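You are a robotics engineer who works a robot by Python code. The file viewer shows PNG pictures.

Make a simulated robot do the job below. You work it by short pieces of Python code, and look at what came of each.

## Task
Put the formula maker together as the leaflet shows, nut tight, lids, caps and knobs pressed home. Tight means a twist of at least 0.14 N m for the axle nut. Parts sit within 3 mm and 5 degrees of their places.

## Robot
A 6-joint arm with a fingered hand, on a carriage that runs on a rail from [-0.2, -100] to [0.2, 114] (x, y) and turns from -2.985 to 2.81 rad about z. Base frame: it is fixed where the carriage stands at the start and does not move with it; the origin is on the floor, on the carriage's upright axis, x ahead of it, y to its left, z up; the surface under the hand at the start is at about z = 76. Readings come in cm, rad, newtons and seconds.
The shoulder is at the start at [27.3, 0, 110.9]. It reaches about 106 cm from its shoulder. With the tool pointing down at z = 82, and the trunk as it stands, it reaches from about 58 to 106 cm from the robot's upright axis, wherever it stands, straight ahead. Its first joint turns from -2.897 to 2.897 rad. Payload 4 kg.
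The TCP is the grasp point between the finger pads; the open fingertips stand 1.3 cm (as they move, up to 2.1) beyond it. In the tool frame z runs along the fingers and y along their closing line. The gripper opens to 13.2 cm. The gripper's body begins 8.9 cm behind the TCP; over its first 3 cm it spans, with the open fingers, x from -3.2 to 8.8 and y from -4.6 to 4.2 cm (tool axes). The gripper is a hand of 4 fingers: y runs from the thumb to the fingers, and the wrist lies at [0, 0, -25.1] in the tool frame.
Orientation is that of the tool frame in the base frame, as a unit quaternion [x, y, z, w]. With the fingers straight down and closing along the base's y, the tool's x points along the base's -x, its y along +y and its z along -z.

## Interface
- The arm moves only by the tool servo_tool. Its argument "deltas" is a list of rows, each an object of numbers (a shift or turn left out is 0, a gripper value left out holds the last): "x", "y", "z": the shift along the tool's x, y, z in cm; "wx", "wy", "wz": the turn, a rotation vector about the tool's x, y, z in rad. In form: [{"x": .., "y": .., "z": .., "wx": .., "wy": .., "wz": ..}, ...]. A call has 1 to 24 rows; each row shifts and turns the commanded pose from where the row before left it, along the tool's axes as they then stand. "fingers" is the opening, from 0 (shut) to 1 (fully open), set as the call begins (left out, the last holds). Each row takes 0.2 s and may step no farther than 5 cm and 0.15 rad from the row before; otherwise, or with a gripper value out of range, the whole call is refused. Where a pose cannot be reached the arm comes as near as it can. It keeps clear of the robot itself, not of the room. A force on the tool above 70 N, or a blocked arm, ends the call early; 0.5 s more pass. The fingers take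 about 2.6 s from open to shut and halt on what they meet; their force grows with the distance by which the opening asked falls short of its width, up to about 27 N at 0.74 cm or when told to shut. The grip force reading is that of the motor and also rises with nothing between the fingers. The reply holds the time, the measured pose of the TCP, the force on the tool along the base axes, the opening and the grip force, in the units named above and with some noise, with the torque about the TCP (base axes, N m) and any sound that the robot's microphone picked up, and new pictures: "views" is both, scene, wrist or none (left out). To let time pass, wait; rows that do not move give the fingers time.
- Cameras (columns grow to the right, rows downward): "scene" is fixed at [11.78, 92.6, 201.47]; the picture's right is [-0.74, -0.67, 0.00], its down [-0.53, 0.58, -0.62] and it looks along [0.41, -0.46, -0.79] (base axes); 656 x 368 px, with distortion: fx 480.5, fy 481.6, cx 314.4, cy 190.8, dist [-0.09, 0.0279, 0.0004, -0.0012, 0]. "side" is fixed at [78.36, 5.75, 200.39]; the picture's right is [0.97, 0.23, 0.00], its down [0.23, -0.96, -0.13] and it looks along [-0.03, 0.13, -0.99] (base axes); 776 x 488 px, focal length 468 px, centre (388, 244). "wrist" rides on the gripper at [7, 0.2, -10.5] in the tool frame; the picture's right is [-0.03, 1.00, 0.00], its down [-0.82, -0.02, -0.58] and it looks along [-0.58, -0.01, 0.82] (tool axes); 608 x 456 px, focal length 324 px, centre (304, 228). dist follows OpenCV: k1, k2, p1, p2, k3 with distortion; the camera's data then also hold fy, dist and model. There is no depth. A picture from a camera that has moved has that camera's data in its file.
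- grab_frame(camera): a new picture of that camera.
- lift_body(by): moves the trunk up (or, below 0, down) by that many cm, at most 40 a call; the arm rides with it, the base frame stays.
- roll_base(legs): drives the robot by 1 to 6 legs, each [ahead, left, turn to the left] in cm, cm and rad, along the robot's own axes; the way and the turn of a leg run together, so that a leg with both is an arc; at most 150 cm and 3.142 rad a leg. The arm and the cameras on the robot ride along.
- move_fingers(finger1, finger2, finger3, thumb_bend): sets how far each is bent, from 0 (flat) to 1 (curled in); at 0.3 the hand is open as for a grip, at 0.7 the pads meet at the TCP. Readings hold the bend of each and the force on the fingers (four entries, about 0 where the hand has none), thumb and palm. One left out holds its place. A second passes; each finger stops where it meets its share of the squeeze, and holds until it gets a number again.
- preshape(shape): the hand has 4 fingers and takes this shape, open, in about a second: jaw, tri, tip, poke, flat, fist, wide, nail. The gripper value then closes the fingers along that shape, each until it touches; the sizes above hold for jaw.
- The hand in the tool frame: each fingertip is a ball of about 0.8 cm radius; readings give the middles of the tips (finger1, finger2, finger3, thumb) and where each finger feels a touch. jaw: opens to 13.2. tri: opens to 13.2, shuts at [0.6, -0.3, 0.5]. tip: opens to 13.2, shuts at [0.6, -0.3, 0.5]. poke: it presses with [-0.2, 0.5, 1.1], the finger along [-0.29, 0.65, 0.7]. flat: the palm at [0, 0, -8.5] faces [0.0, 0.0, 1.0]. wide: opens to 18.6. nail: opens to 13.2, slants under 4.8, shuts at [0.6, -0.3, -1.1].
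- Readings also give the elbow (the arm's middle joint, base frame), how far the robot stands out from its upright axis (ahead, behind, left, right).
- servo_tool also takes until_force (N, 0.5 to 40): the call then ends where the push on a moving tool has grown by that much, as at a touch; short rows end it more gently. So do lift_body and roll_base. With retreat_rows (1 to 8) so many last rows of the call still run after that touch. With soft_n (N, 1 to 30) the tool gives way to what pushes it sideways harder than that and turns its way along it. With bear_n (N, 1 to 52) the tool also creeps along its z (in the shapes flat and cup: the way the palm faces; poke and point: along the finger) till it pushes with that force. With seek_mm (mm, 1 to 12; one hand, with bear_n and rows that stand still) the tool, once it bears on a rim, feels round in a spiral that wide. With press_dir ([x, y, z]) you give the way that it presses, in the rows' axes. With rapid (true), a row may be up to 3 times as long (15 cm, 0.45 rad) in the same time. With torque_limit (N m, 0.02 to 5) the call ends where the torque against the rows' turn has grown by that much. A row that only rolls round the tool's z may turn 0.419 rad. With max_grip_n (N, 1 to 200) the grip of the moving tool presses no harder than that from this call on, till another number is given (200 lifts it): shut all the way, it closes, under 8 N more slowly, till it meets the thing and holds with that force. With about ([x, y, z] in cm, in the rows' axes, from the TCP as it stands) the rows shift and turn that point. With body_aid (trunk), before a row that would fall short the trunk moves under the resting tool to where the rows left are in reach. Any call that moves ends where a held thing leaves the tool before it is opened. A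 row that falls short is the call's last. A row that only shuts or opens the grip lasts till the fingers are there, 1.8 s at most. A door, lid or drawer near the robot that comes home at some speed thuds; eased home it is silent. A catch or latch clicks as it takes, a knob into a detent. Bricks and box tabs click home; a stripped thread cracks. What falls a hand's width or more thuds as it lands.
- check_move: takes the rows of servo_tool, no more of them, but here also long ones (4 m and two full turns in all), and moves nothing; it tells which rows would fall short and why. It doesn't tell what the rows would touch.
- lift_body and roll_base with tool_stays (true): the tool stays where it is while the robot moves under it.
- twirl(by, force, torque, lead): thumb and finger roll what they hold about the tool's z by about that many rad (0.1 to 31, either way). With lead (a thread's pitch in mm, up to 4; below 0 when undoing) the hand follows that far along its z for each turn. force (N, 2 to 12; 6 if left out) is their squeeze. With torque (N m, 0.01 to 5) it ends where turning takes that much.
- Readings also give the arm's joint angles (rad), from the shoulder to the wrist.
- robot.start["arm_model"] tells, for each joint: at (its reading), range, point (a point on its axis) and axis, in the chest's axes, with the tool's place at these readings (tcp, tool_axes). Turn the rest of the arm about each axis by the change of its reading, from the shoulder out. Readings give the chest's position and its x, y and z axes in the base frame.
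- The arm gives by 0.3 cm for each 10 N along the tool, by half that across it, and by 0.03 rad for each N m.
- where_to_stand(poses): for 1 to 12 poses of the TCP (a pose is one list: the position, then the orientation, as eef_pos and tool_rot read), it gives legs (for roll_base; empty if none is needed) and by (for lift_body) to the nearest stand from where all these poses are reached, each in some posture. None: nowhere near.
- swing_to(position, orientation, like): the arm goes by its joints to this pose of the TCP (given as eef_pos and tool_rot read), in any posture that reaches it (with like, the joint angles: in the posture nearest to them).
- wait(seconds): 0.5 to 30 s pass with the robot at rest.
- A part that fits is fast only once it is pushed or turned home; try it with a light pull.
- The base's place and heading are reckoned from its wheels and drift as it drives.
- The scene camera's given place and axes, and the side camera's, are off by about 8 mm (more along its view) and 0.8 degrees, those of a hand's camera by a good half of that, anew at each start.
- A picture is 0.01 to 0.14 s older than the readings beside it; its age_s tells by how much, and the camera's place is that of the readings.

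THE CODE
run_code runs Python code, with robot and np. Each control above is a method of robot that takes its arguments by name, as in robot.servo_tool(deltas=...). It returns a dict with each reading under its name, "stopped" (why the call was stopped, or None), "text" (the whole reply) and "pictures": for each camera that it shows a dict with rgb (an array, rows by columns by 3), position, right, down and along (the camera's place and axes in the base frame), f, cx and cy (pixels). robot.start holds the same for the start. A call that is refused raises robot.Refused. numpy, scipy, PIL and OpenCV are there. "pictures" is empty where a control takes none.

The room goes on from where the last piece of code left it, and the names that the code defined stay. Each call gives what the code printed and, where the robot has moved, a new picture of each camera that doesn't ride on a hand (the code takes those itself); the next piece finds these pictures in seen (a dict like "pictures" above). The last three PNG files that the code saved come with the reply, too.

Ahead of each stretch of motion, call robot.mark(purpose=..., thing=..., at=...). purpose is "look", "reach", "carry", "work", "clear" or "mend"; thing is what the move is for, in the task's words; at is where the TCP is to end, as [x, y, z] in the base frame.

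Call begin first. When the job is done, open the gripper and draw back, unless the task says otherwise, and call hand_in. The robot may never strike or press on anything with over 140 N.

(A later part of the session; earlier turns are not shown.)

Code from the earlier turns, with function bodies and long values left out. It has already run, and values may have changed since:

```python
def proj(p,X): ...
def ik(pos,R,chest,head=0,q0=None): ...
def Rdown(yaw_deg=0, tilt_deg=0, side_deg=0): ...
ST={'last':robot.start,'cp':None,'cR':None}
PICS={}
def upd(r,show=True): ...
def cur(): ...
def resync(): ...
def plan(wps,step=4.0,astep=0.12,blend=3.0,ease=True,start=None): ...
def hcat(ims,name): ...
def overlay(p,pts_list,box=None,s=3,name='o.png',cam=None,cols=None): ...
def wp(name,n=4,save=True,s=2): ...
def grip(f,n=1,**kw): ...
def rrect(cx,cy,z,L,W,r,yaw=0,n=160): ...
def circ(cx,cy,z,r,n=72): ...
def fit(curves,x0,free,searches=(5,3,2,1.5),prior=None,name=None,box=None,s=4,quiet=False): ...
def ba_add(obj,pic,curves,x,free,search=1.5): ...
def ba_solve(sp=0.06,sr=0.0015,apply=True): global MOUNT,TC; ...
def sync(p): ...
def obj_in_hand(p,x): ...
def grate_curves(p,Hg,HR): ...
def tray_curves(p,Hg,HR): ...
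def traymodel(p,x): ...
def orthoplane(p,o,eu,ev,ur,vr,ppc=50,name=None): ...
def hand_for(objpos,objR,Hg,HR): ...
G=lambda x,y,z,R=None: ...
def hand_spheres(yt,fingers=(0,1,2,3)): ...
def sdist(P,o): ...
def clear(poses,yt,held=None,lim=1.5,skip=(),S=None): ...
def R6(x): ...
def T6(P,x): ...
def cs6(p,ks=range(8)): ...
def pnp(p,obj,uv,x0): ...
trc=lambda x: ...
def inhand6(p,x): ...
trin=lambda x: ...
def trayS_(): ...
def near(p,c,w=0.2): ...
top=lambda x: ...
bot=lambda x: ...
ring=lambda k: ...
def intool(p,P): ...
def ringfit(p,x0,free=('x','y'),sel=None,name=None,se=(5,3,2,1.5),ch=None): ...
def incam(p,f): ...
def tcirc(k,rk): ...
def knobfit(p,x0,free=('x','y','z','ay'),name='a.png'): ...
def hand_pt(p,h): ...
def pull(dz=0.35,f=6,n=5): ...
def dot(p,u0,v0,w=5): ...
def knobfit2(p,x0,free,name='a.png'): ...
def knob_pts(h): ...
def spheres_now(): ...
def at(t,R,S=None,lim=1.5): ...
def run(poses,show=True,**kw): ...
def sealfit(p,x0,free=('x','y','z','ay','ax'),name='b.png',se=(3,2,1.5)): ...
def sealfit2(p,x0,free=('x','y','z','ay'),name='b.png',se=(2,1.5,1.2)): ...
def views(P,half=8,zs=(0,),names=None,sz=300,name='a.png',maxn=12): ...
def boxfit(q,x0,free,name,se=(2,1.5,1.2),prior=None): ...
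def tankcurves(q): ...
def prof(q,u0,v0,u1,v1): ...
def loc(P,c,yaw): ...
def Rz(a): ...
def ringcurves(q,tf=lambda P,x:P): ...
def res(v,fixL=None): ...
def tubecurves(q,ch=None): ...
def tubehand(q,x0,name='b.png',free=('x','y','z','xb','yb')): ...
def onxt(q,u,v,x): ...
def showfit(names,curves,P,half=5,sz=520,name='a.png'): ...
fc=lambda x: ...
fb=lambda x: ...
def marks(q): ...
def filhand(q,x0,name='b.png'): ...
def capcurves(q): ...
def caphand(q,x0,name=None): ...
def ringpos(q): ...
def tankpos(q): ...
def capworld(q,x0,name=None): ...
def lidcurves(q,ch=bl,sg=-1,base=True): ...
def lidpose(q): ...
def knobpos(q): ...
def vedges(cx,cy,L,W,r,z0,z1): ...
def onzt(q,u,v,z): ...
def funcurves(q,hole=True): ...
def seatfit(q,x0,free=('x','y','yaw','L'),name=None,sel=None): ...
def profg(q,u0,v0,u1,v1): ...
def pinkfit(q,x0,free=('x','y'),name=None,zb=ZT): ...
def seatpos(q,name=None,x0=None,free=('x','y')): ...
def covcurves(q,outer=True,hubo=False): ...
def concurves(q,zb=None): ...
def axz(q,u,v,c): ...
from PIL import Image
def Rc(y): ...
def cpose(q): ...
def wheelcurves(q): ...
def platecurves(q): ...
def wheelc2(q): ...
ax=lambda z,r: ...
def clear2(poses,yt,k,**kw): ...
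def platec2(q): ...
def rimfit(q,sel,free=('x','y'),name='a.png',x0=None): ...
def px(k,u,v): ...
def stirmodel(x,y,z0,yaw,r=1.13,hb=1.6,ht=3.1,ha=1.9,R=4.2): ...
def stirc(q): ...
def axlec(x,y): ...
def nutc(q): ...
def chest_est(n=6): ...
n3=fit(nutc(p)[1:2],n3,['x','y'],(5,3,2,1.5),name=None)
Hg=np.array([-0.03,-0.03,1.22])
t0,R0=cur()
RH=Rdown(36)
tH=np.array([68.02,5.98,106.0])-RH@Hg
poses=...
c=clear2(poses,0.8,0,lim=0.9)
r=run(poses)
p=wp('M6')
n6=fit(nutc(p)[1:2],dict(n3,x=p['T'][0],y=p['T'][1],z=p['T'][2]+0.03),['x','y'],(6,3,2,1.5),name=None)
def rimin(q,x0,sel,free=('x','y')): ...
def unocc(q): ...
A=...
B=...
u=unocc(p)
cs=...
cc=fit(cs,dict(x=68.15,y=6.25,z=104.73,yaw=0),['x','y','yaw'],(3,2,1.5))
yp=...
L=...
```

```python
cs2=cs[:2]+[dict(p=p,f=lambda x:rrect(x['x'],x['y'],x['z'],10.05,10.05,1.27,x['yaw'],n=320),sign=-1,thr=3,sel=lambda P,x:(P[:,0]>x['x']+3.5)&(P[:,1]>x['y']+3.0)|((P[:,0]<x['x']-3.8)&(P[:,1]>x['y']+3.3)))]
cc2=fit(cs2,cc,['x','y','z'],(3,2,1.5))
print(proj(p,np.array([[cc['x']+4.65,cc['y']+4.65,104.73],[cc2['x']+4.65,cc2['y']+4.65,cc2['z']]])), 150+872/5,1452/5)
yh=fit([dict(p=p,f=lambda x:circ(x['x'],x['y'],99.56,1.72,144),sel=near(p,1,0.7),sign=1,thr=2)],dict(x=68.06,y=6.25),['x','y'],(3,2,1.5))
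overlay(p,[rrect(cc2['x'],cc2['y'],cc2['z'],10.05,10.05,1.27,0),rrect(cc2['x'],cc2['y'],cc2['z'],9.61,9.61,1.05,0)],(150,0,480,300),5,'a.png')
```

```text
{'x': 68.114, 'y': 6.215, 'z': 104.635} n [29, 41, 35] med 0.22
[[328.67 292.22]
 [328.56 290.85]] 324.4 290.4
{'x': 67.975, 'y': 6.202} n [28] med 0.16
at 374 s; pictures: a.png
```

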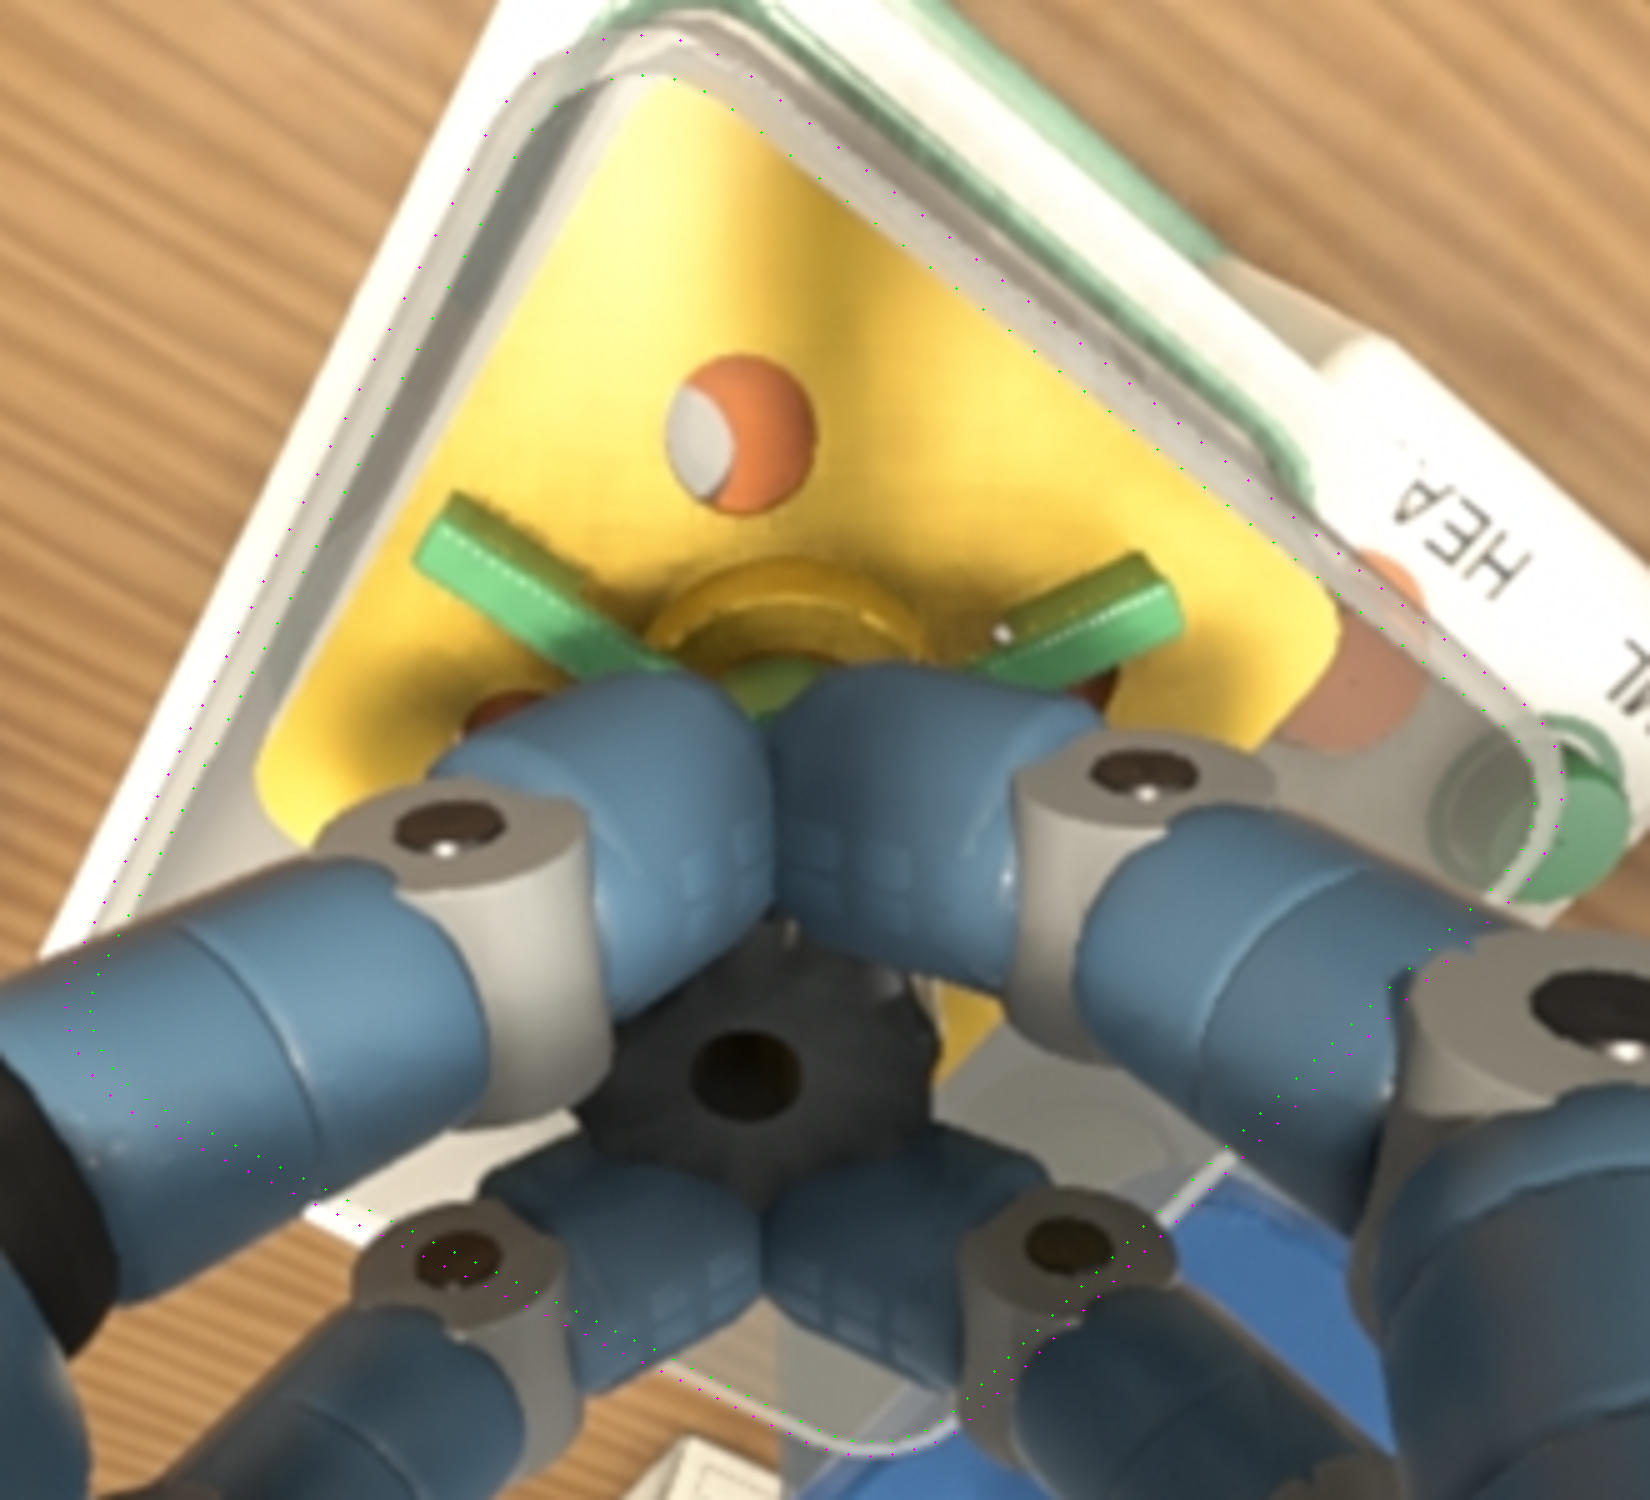

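```python
Hg=np.array([-0.08,-0.07,1.22]); sync(p)
RH=Rdown(36); tH=np.array([cc2['x'],cc2['y'],104.5])-RH@Hg
r=run([(tH+[0,0,0.5],RH),(tH,RH)],until_force=3)
p=wp('M7',save=False)
def rimfit36(q,x0):
    u=unocc(q)
    cs=[dict(p=q,f=lambda x:rrect(x['x'],x['y'],x['z'],10.05,10.05,1.27,x['yaw']),sign=1,thr=3,sel=lambda P,x:u(P,x)&(P[:,1]<x['y']-4.9)),
    dict(p=q,f=lambda x:rrect(x['x'],x['y'],x['z'],9.61,9.61,1.05,x['yaw']),sign=1,thr=3,sel=lambda P,x:u(P,x)&((P[:,1]<x['y']-4.7)|(P[:,1]>x['y']+2))),
    dict(p=q,f=lambda x:rrect(x['x'],x['y'],x['z'],10.05,10.05,1.27,x['yaw'],n=320),sign=-1,thr=3,sel=lambda P,x:(P[:,0]>x['x']+3.5)&(P[:,1]>x['y']+3.0)|((P[:,0]<x['x']-3.8)&(P[:,1]>x['y']+3.3)))]
    return fit(cs,x0,['x','y','z'],(3,2,1.5))
cc3=rimfit36(p,cc2); print(hand_pt(p,Hg))
n6=fit(nutc(p)[1:2],dict(n3,x=p['T'][0],y=p['T'][1],z=p['T'][2]+0.03),['x','y'],(6,3,2,1.5),name=None); print(intool(p,(n6['x'],n6['y'],n6['z'])))
overlay(p,[rrect(cc3['x'],cc3['y'],cc3['z'],10.05,10.05,1.27,0),rrect(cc3['x'],cc3['y'],cc3['z'],9.61,9.61,1.05,0)],(130,0,500,330),4.5,'a.png')
```

```text
t=375.4 pos=[68.04, 6.29, 105.72] z_ax=[-0.002, -0.001, -1.0] yaw=36.0 F=[0.3, 0.3, -0.3] T=[0.0, 0.0, 0.01] gap=0.21 grip=6.6 ff=[7.5, 0.0, 11.3, 0.0, 3.2, 0.0]
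   | touch: [[1.31, 0.42, 0.57], -, [-1.62, -0.35, 0.68], [1.44, -0.48, 0.5]] | joints allow a turn about the tool's z of: [5.934, 0.0]
{'x': 68.098, 'y': 6.197, 'z': 104.613} n [2, 39, 39] med 0.19
[ 68.12   6.25 104.55]
{'x': 68.15, 'y': 6.266} n [72] med 0.14
[-0.11 -0.07 -0.03]
at 375 s; pictures: scene, side, a.png
```

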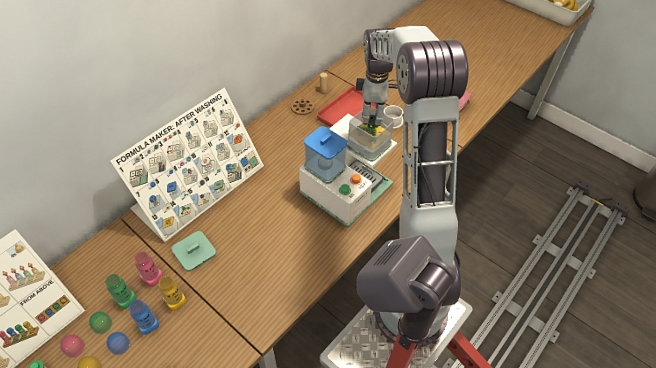

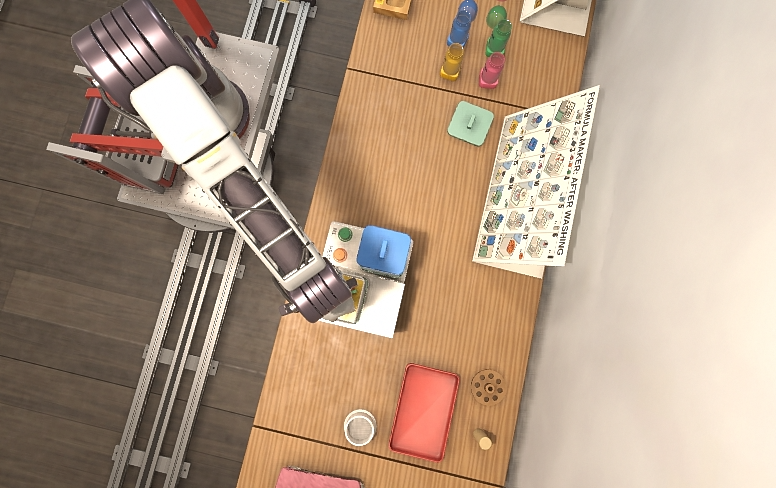

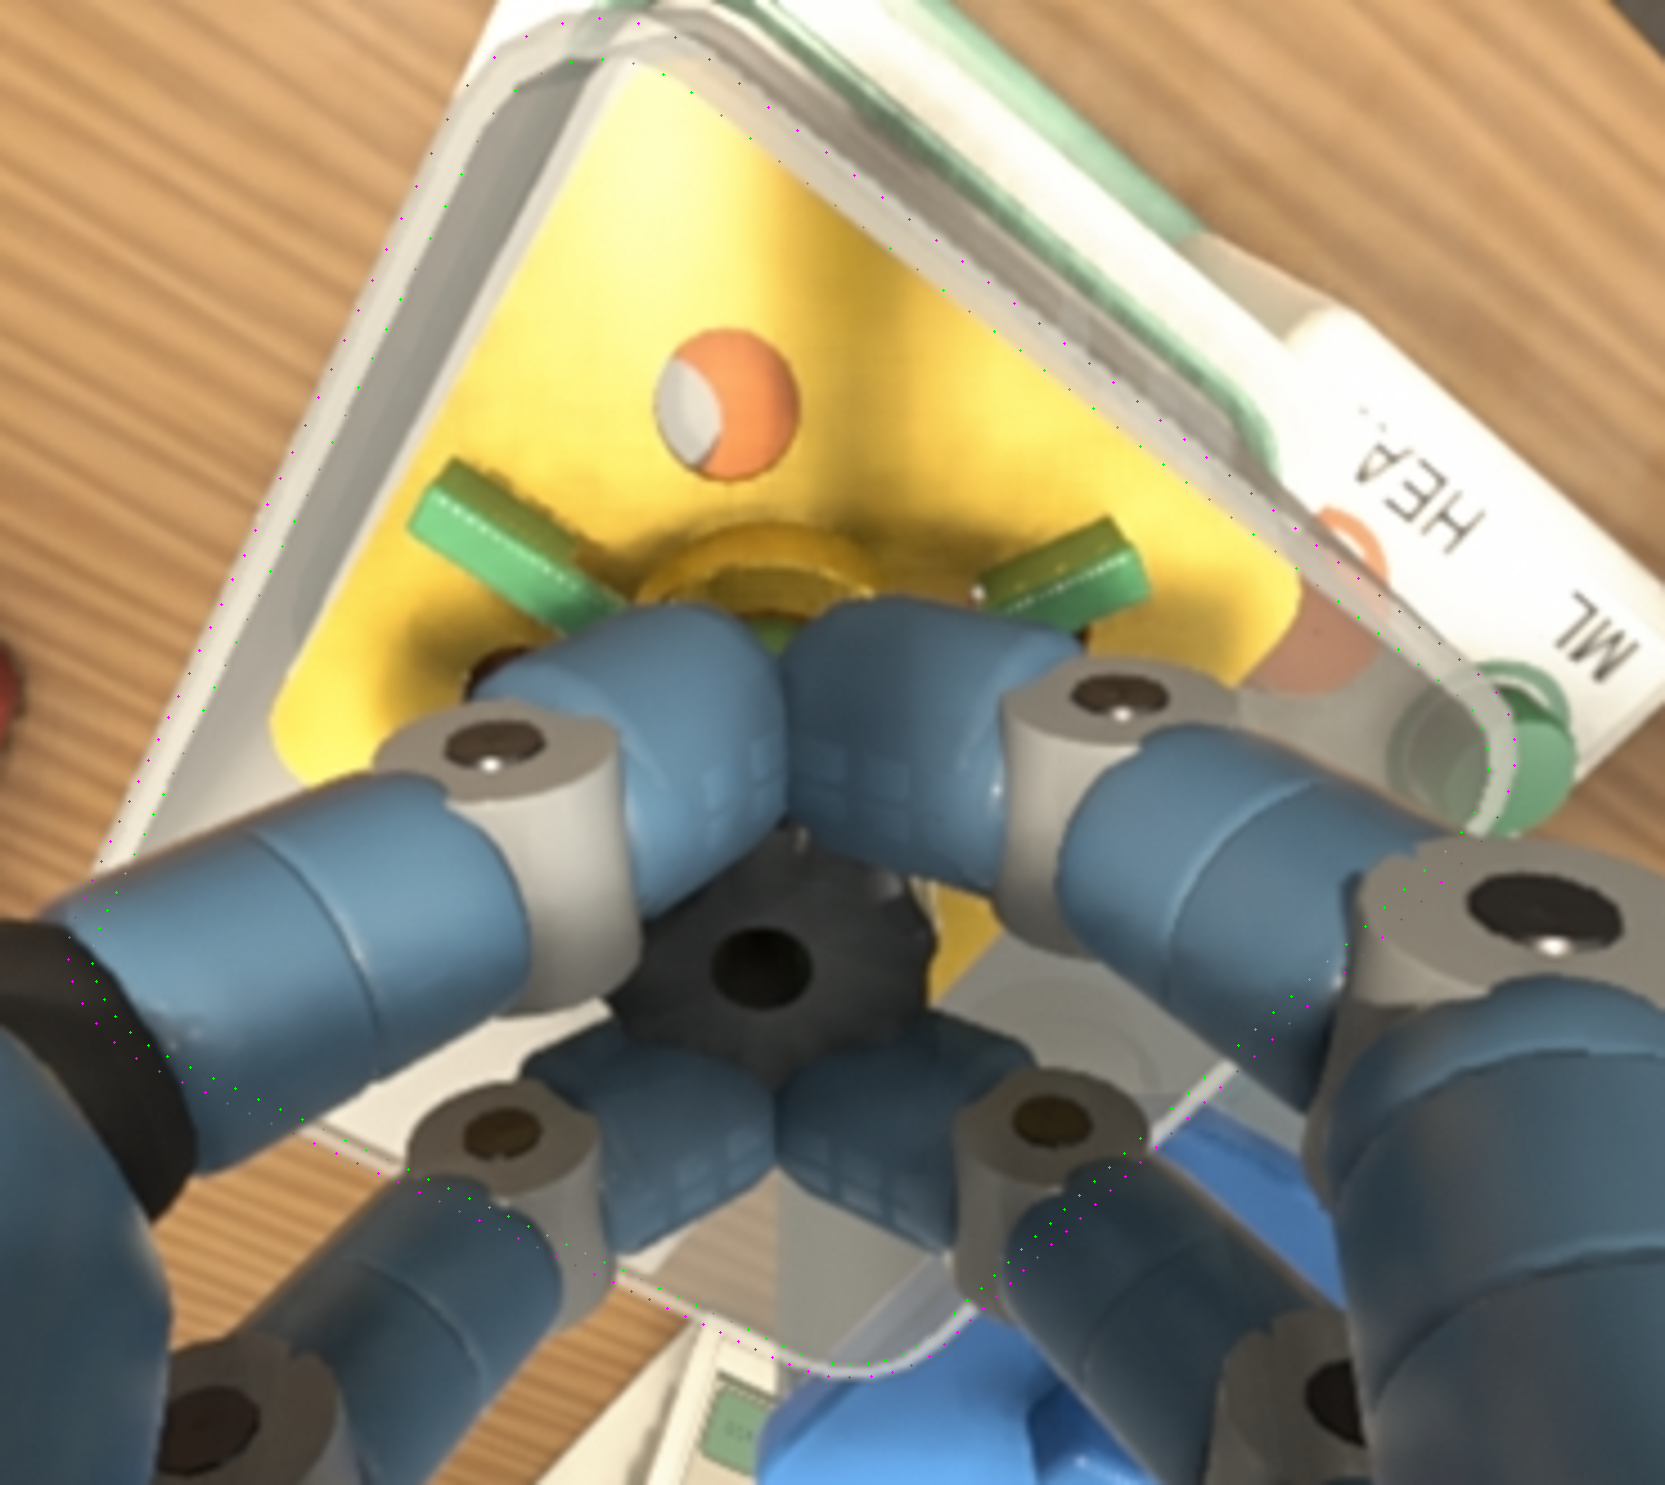

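```python
sync(p); t0,R0=cur()
t1=t0+[-0.03,-0.06,-0.12]
poses=[(t1-[0,0,d],RH) for d in np.arange(0,1.75,0.125)]
r=run(poses,until_force=3); print(r['fingertips'])
p=wp('M8',save=False); print(hand_pt(p,Hg))
cc4=rimfit36(p,cc3)
n6=fit(nutc(p)[1:2],dict(n3,x=p['T'][0],y=p['T'][1],z=p['T'][2]+0.03),['x','y'],(6,3,2,1.5),name=None); print(intool(p,(n6['x'],n6['y'],n6['z'])))
overlay(p,[rrect(cc4['x'],cc4['y'],cc4['z'],10.05,10.05,1.27,0)],(110,0,520,350),4,'a.png')
```

```text
t=378.1 pos=[68.04, 6.19, 104.8] z_ax=[0.004, 0.001, -1.0] yaw=36.0 F=[0.5, 0.0, 0.6] T=[0.06, -0.11, -0.03] gap=0.18 grip=7.0 ff=[10.2, 0.0, 13.3, 0.0, 4.9, 0.0] STOP:stopped in row 11: the force on the tool changed by as much as was asked; the commanded pose now lies on the row's line, as far along as the tool got
   | touch: [[1.37, 0.58, 0.38], -, [-1.56, -0.32, 0.95], [1.46, -0.31, 0.2]] | joints allow a turn about the tool's z of: [5.934, 0.0] | stopped in row 11: the force on the tool changed by as much as was asked; the commanded pose now lies on the row's line, as far along as the tool got
[[1.83, 0.62, 0.33], [-1.79, 0.58, 0.43], [-1.82, -0.55, 0.39], [1.97, -0.5, 0.31]]
[ 68.1    6.2  103.62]
{'x': 68.097, 'y': 6.225, 'z': 104.652} n [2, 35, 30] med 0.21
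{'x': 68.055, 'y': 6.209} n [72] med 0.24
[-0.06 -0.04 -0.03]
at 378 s; pictures: scene, side, a.png
```

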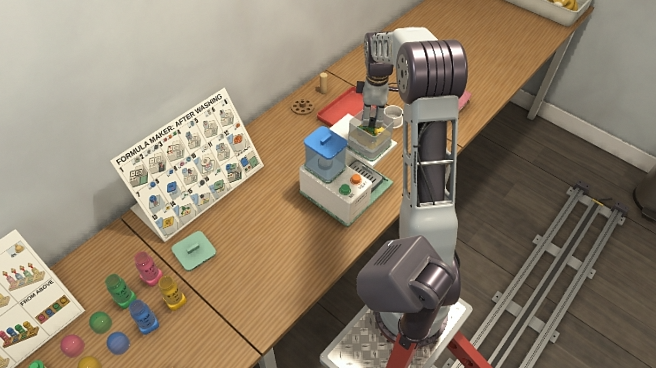

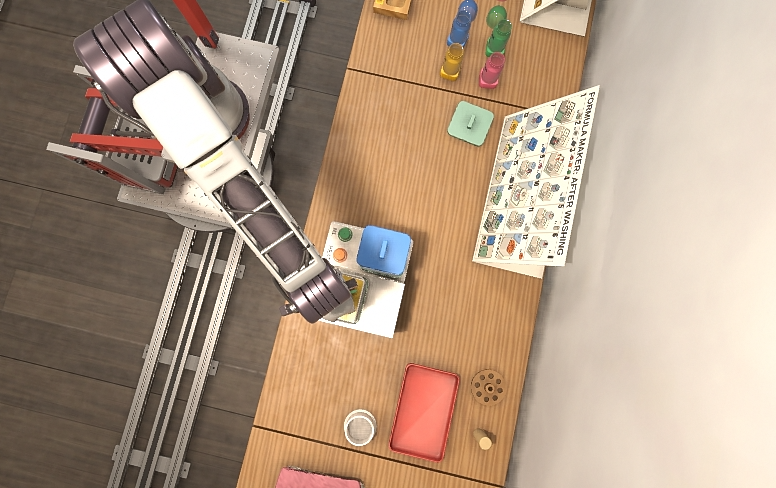

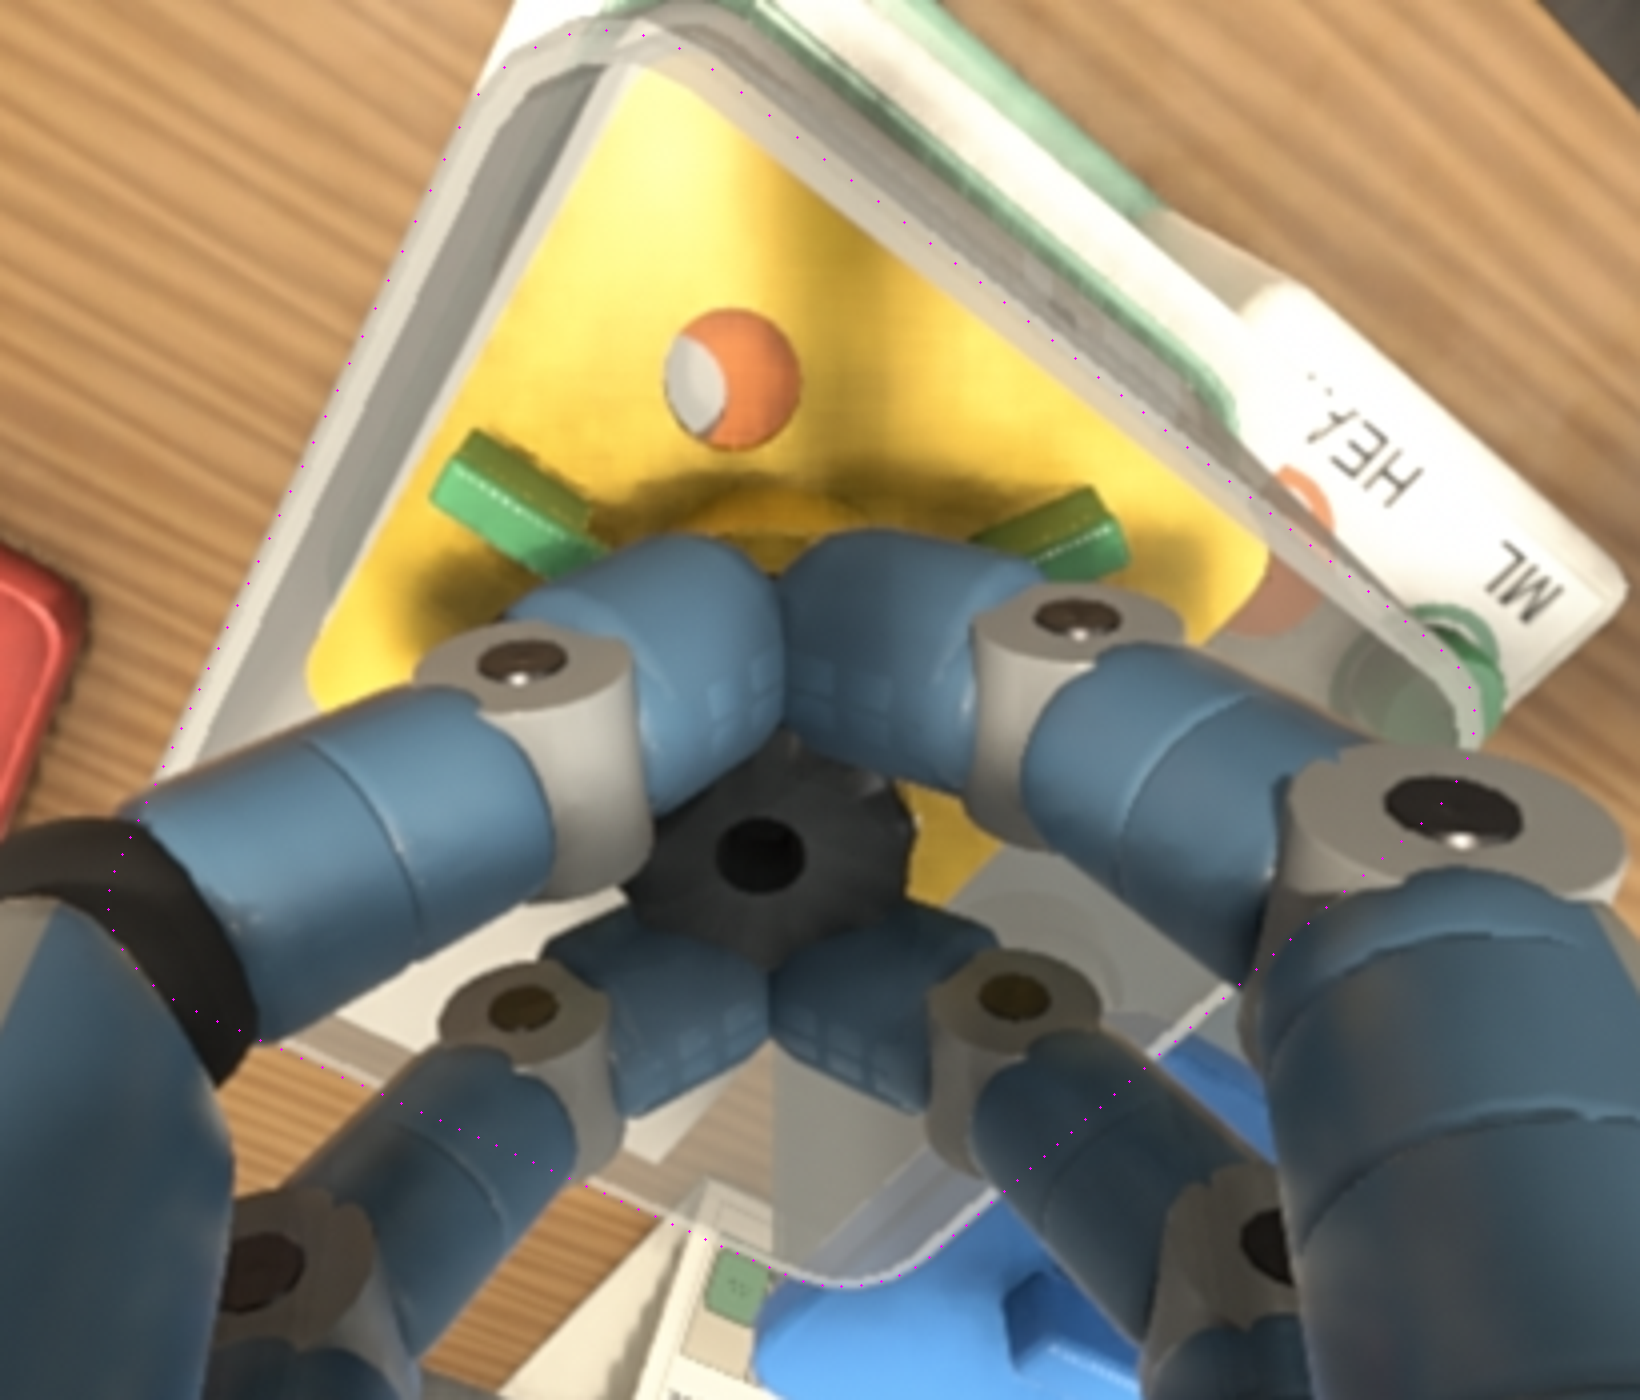

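```python
robot.mark(purpose='work',thing='axle nut',at=[68.05,6.2,104.0])
r=grip(0.135,n=2); print(r['fingertips'])
p=wp('M9',save=False)
cc4=rimfit36(p,cc3)
n7=fit(nutc(p),dict(n3,x=68.1,y=6.2,z=104.8),['x','y','r'],(8,4,2,1.5),name=None); print(p['T'],intool(p,(n7['x'],n7['y'],n7['z'])))
n8=fit(nutc(p),dict(n3,x=cc4['x'],y=cc4['y'],z=104.8),['z','r'],(8,4,2,1.5),name=None)
overlay(p,[circ(n7['x'],n7['y'],n7['z'],n7['r']),circ(n7['x'],n7['y'],n7['z'],0.415),circ(n7['x'],n7['y'],n7['z']-1.25,n7['r'])],(220,110,390,290),7,'a.png')
```

```text
t=379.4 pos=[68.04, 6.19, 104.79] z_ax=[0.001, -0.004, -1.0] yaw=36.0 F=[0.0, -0.1, -0.7] T=[-0.01, 0.01, 0.01] gap=1.69 grip=0.0 ff=[0.0, 0.0, 0.0, 0.0, 0.1, 0.0]
   | mean force: [-0.37, 0.4, 0.14] | joints allow a turn about the tool's z of: [5.934, 0.0]
[[1.78, 1.76, 0.53], [-1.86, 1.65, 0.65], [-1.77, -1.67, 0.48], [1.89, -1.72, 0.59]]
{'x': 68.087, 'y': 6.224, 'z': 104.669} n [2, 36, 37] med 0.2
{'x': 68.085, 'y': 6.213, 'r': 1.402} n [20, 72, 16] med 0.3
[ 67.99   6.21 104.82] [-0.07 -0.05  0.02]
{'z': 104.803, 'r': 1.386} n [19, 72, 17] med 0.32
at 379 s; pictures: scene, side, a.png
```

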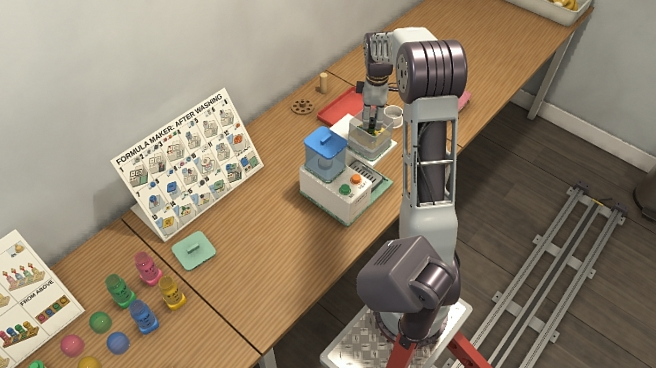

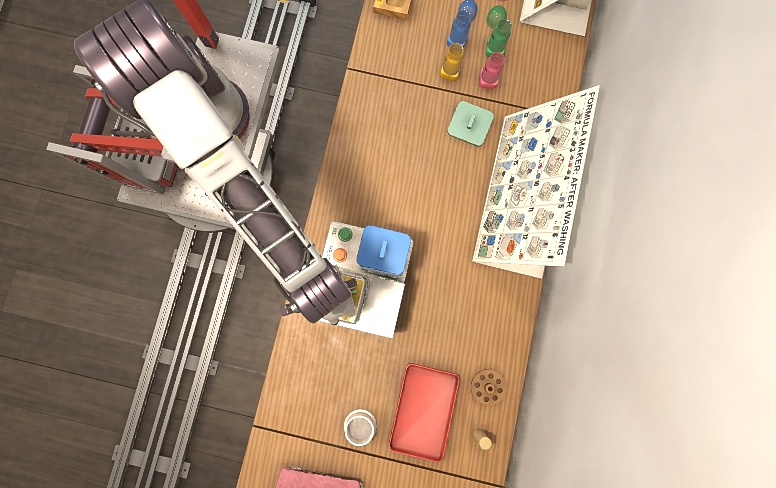

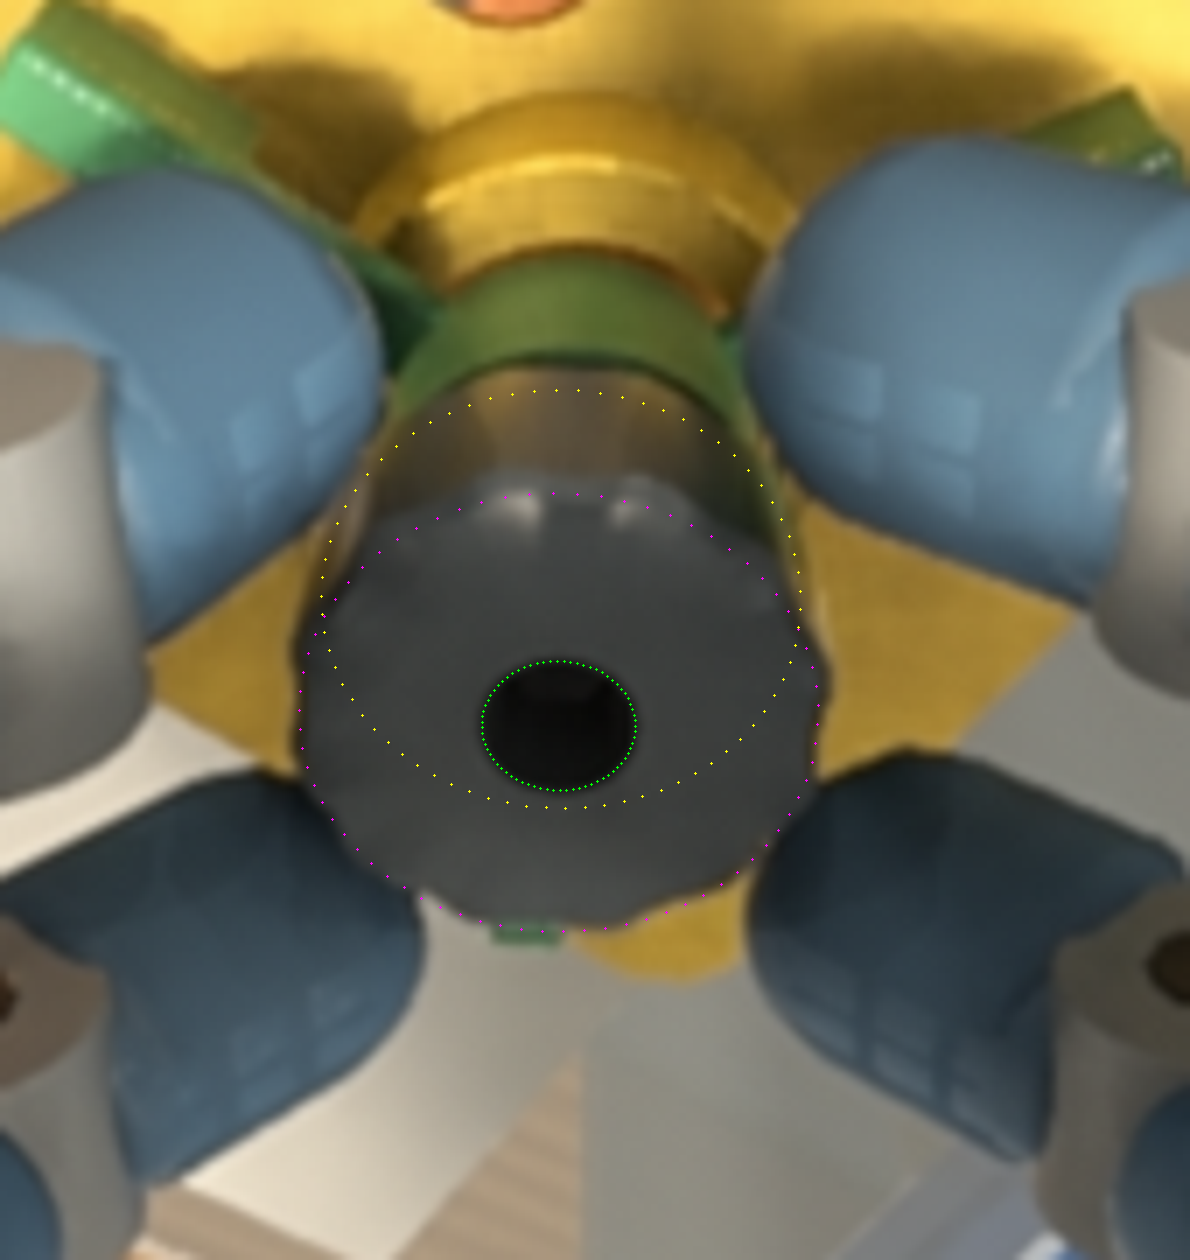

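```python
sync(p); t0,R0=cur()
t1=np.array([n7['x']-0.02,n7['y']-0.01,t0[2]-0.12])
r=run([(t1,RH)]*7,fingers=0.0,max_grip_n=6); print(r['fingertips'])
p=wp('M10',save=False); print(p['T'])
n9=fit(nutc(p)[1:2],dict(n7),['x','y'],(6,3,2,1.5),name=None); print(intool(p,(n9['x'],n9['y'],n9['z'])))
overlay(p,[circ(n9['x'],n9['y'],n9['z'],n9['r']),circ(n9['x'],n9['y'],n9['z'],0.415)],(220,110,390,290),7,'a.png')
```

```text
t=380.9 pos=[67.99, 6.2, 104.75] z_ax=[-0.001, 0.004, -1.0] yaw=36.1 F=[-0.8, -0.2, -0.3] T=[0.02, 0.02, 0.0] gap=0.4 grip=4.5 ff=[4.3, 3.8, 3.6, 0.1, 3.9, 0.0]
   | mean force: [0.19, 0.12, 0.12] | touch: [[1.32, 0.72, 0.52], [-1.36, 0.49, 0.52], [-1.29, -0.61, 0.44], [1.49, -0.71, 0.55]] | joints allow a turn about the tool's z of: [5.934, 0.0]
[[1.83, 1.02, 0.5], [-1.83, 0.73, 0.54], [-1.8, -0.78, 0.5], [1.96, -1.05, 0.47]]
[ 67.98   6.24 104.67]
{'x': 68.018, 'y': 6.22} n [72] med 0.22
[-0.02 -0.03 -0.13]
at 381 s; pictures: scene, side, a.png
```

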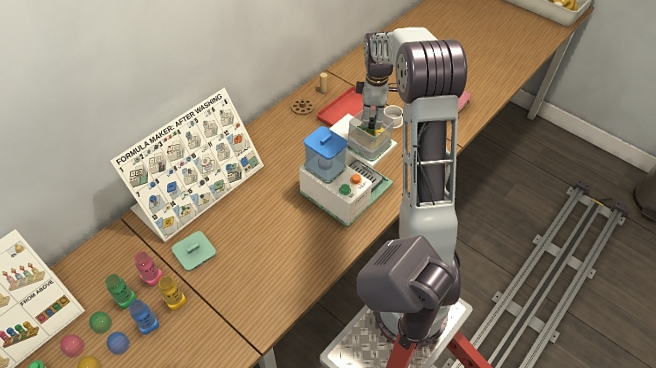

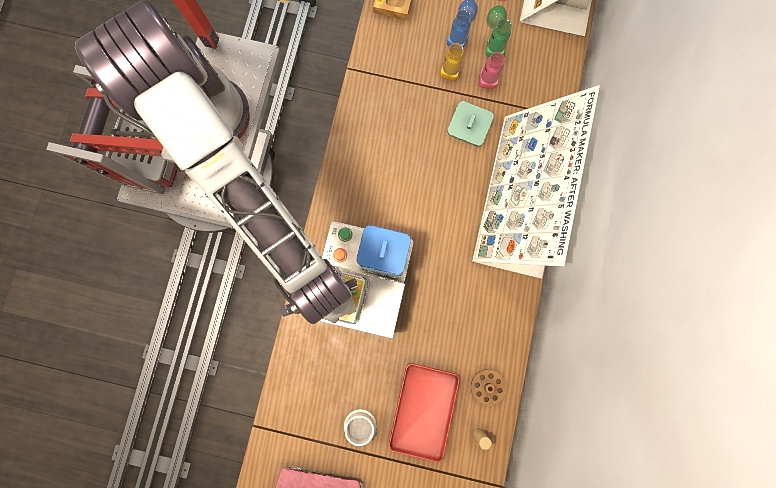

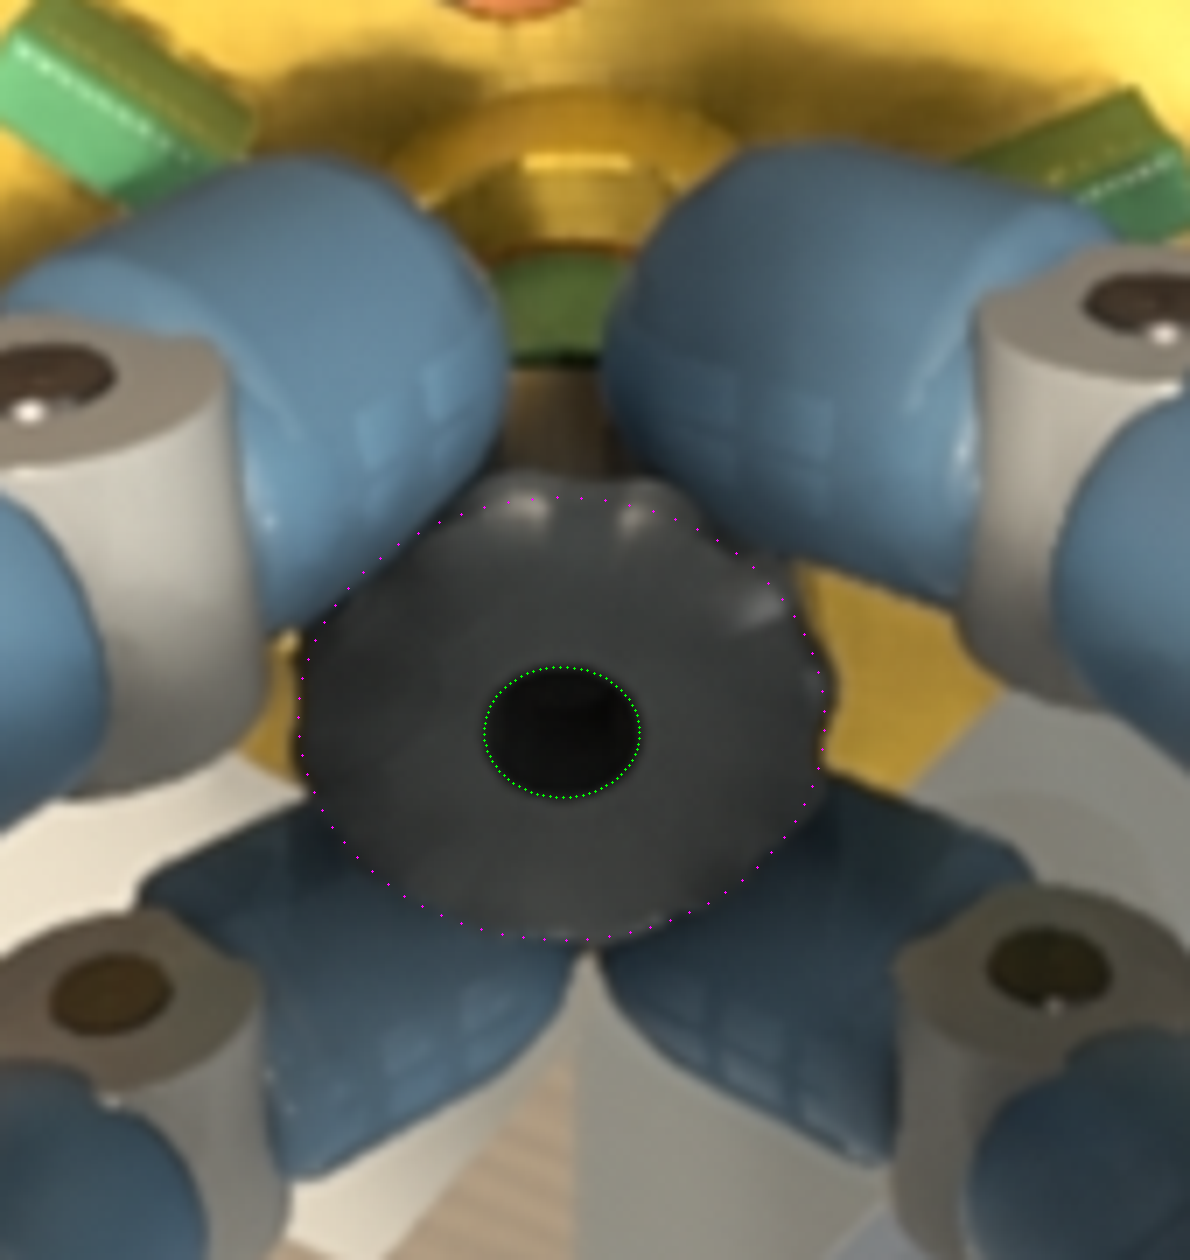

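```python
r=robot.servo_tool(deltas=[dict(wz=0.12)]+[dict(wz=0.25)]*22+[dict(wz=0.15)],bear_n=2,torque_limit=0.12); upd(r); resync(); print(r['text'][:900])
p=wp('M11')
```

```text
t=386.3 pos=[68.07, 6.27, 104.4] z_ax=[0.003, 0.002, -1.0] yaw=65.5 F=[-0.3, 0.2, 2.6] T=[-0.05, 0.01, 0.01] gap=0.27 grip=5.3 ff=[7.4, 7.0, 6.5, 0.0, 6.2, 0.0]
   | touch: [[1.32, 0.74, 0.49], [-1.21, 0.49, 0.5], [-1.34, -0.4, 0.35], [1.34, -0.63, 0.48]] | joints allow a turn about the tool's z of: [0.175, -5.76]
clock: 386.3
eef_pos: [68.07, 6.27, 104.4]
tool_rot: [-0.541, 0.841, 0.0, 0.002]
contact_force: [-0.3, 0.2, 2.6]
ft_torque: [-0.05, 0.01, 0.01]
finger_gap: 0.27
grip_force: 5.3
shape: tip
bend: [0.7, 0.7, 0.71, 0.69]
finger forces: [7.4, 7.0, 6.5, 0.0, 6.2, 0.0]
fingertips: [[1.85, 0.91, 0.56], [-1.83, 0.73, 0.54], [-1.8, -0.69, 0.35], [1.93, -0.86, 0.5]]
touch: [[1.32, 0.74, 0.49], [-1.21, 0.49, 0.5], [-1.34, -0.4, 0.35], [1.34, -0.63, 0.48]]
joint angles: [0.721, 0.424, 0.0, 1.759, 0.005, 0.956, 2.845]
elbow: [43.08, 27.86, 147.95]
joints allow a turn about the tool's z of: [0.175, -5.76]
trunk travel left (down, up): [-42.5, 20.3]
robot x, y, heading: [0.18, 41.75, -0.003]
stands out: [74.2, 30.0, 95.0, 165.0]
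chest position: [27.22, 41.95, 110.88]
chest axes: [[1.0, -0.0013, 0.0], [0.0013, 1.0, 0.0], [0.0, 0.0, 1.0]]
at 386 s; pictures: scene, side, M11.png
```

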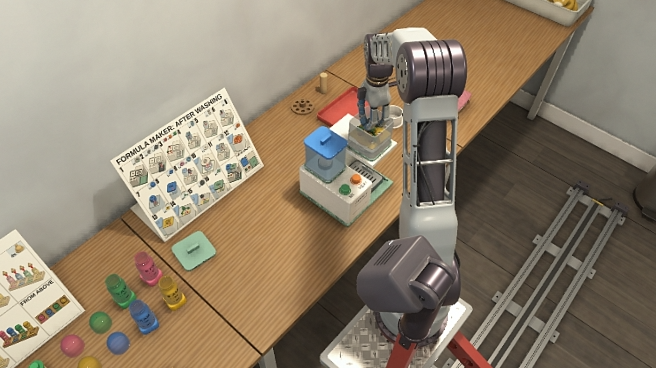

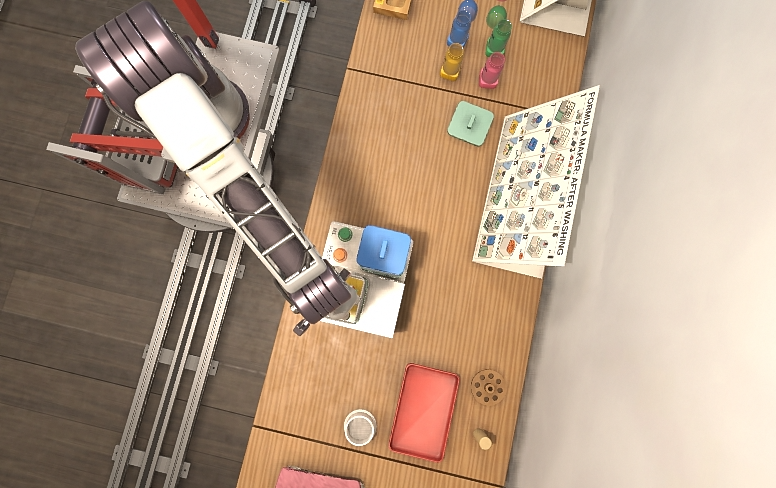

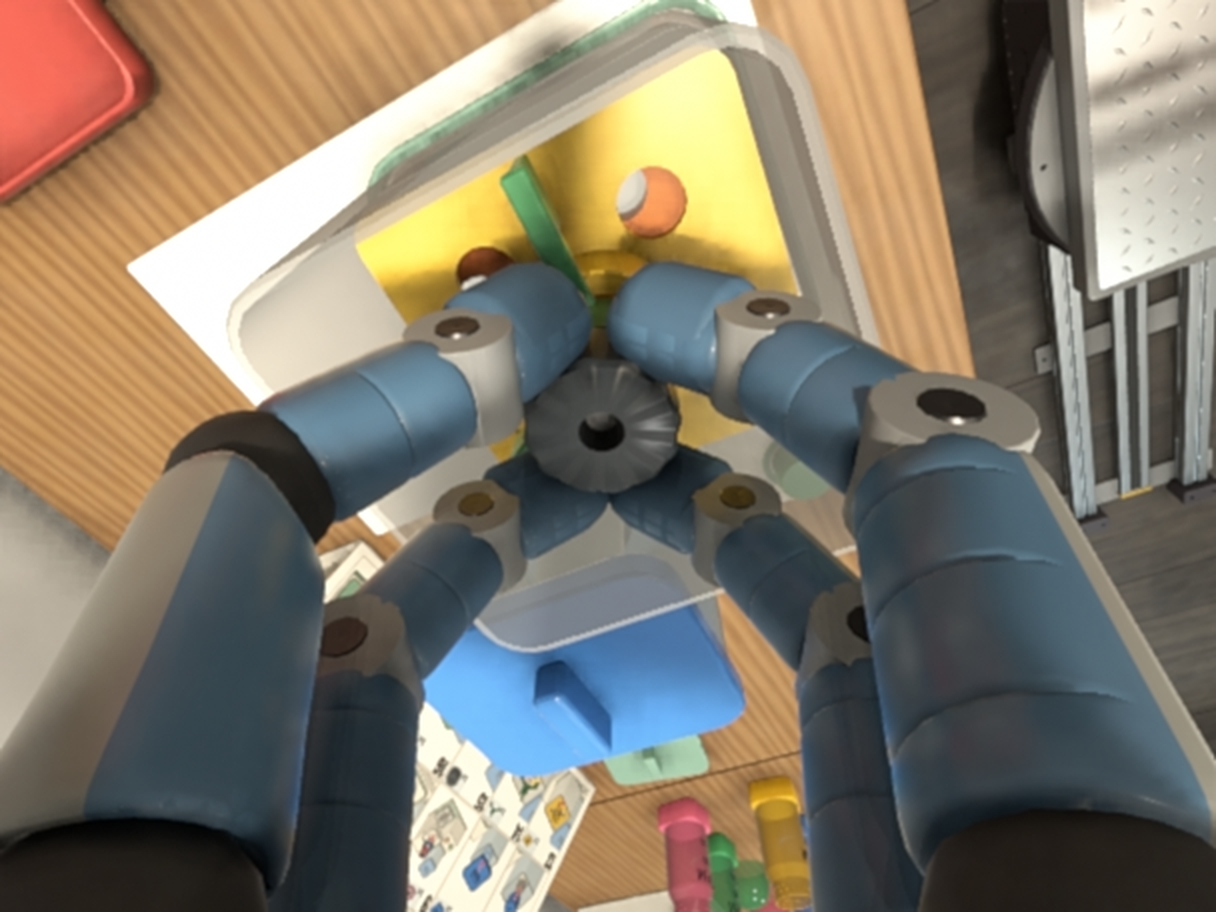

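```python
sync(p); t0,R0=cur(); print(t0)
rows=[{}]+[dict(wz=-0.2)]+[dict(wz=-0.41)]*13+[dict(wz=-0.23)]
r=robot.servo_tool(deltas=rows,fingers=0.14); upd(r); resync(); print(r['fingertips'])
p=wp('M12',save=False)
cc4=rimfit36(p,cc3)
n7=fit(nutc(p)[:1]+nutc(p)[2:],dict(n7,x=68.1,y=6.2,z=104.45),['x','y'],(6,4,2,1.5),name=None); print(p['T'],intool(p,(n7['x'],n7['y'],n7['z'])))
overlay(p,[circ(n7['x'],n7['y'],n7['z'],n7['r']),circ(n7['x'],n7['y'],n7['z'],0.415),circ(n7['x'],n7['y'],n7['z']-1.5,n7['r'])],(220,110,390,290),7,'a.png')
```

```text
[ 68.08   6.22 104.4 ]
t=390.8 pos=[68.09, 6.3, 104.35] z_ax=[0.002, 0.007, -1.0] yaw=35.4 F=[-0.2, 0.4, -0.3] T=[0.02, -0.02, -0.03] gap=1.98 grip=0.0 ff=[0.0, 0.1, 0.1, 0.0, 0.1, 0.1]
   | joints allow a turn about the tool's z of: [5.934, 0.0]
[[1.8, 1.76, 0.48], [-1.75, 1.68, 0.46], [-1.83, -1.76, 0.48], [1.85, -1.61, 0.49]]
{'x': 68.122, 'y': 6.243, 'z': 104.691} n [1, 34, 37] med 0.25
{'x': 68.219, 'y': 6.315} n [15, 15] med 0.38
[ 68.08   6.26 104.36] [-0.14 -0.03 -0.09]
at 391 s; pictures: scene, side, a.png
```

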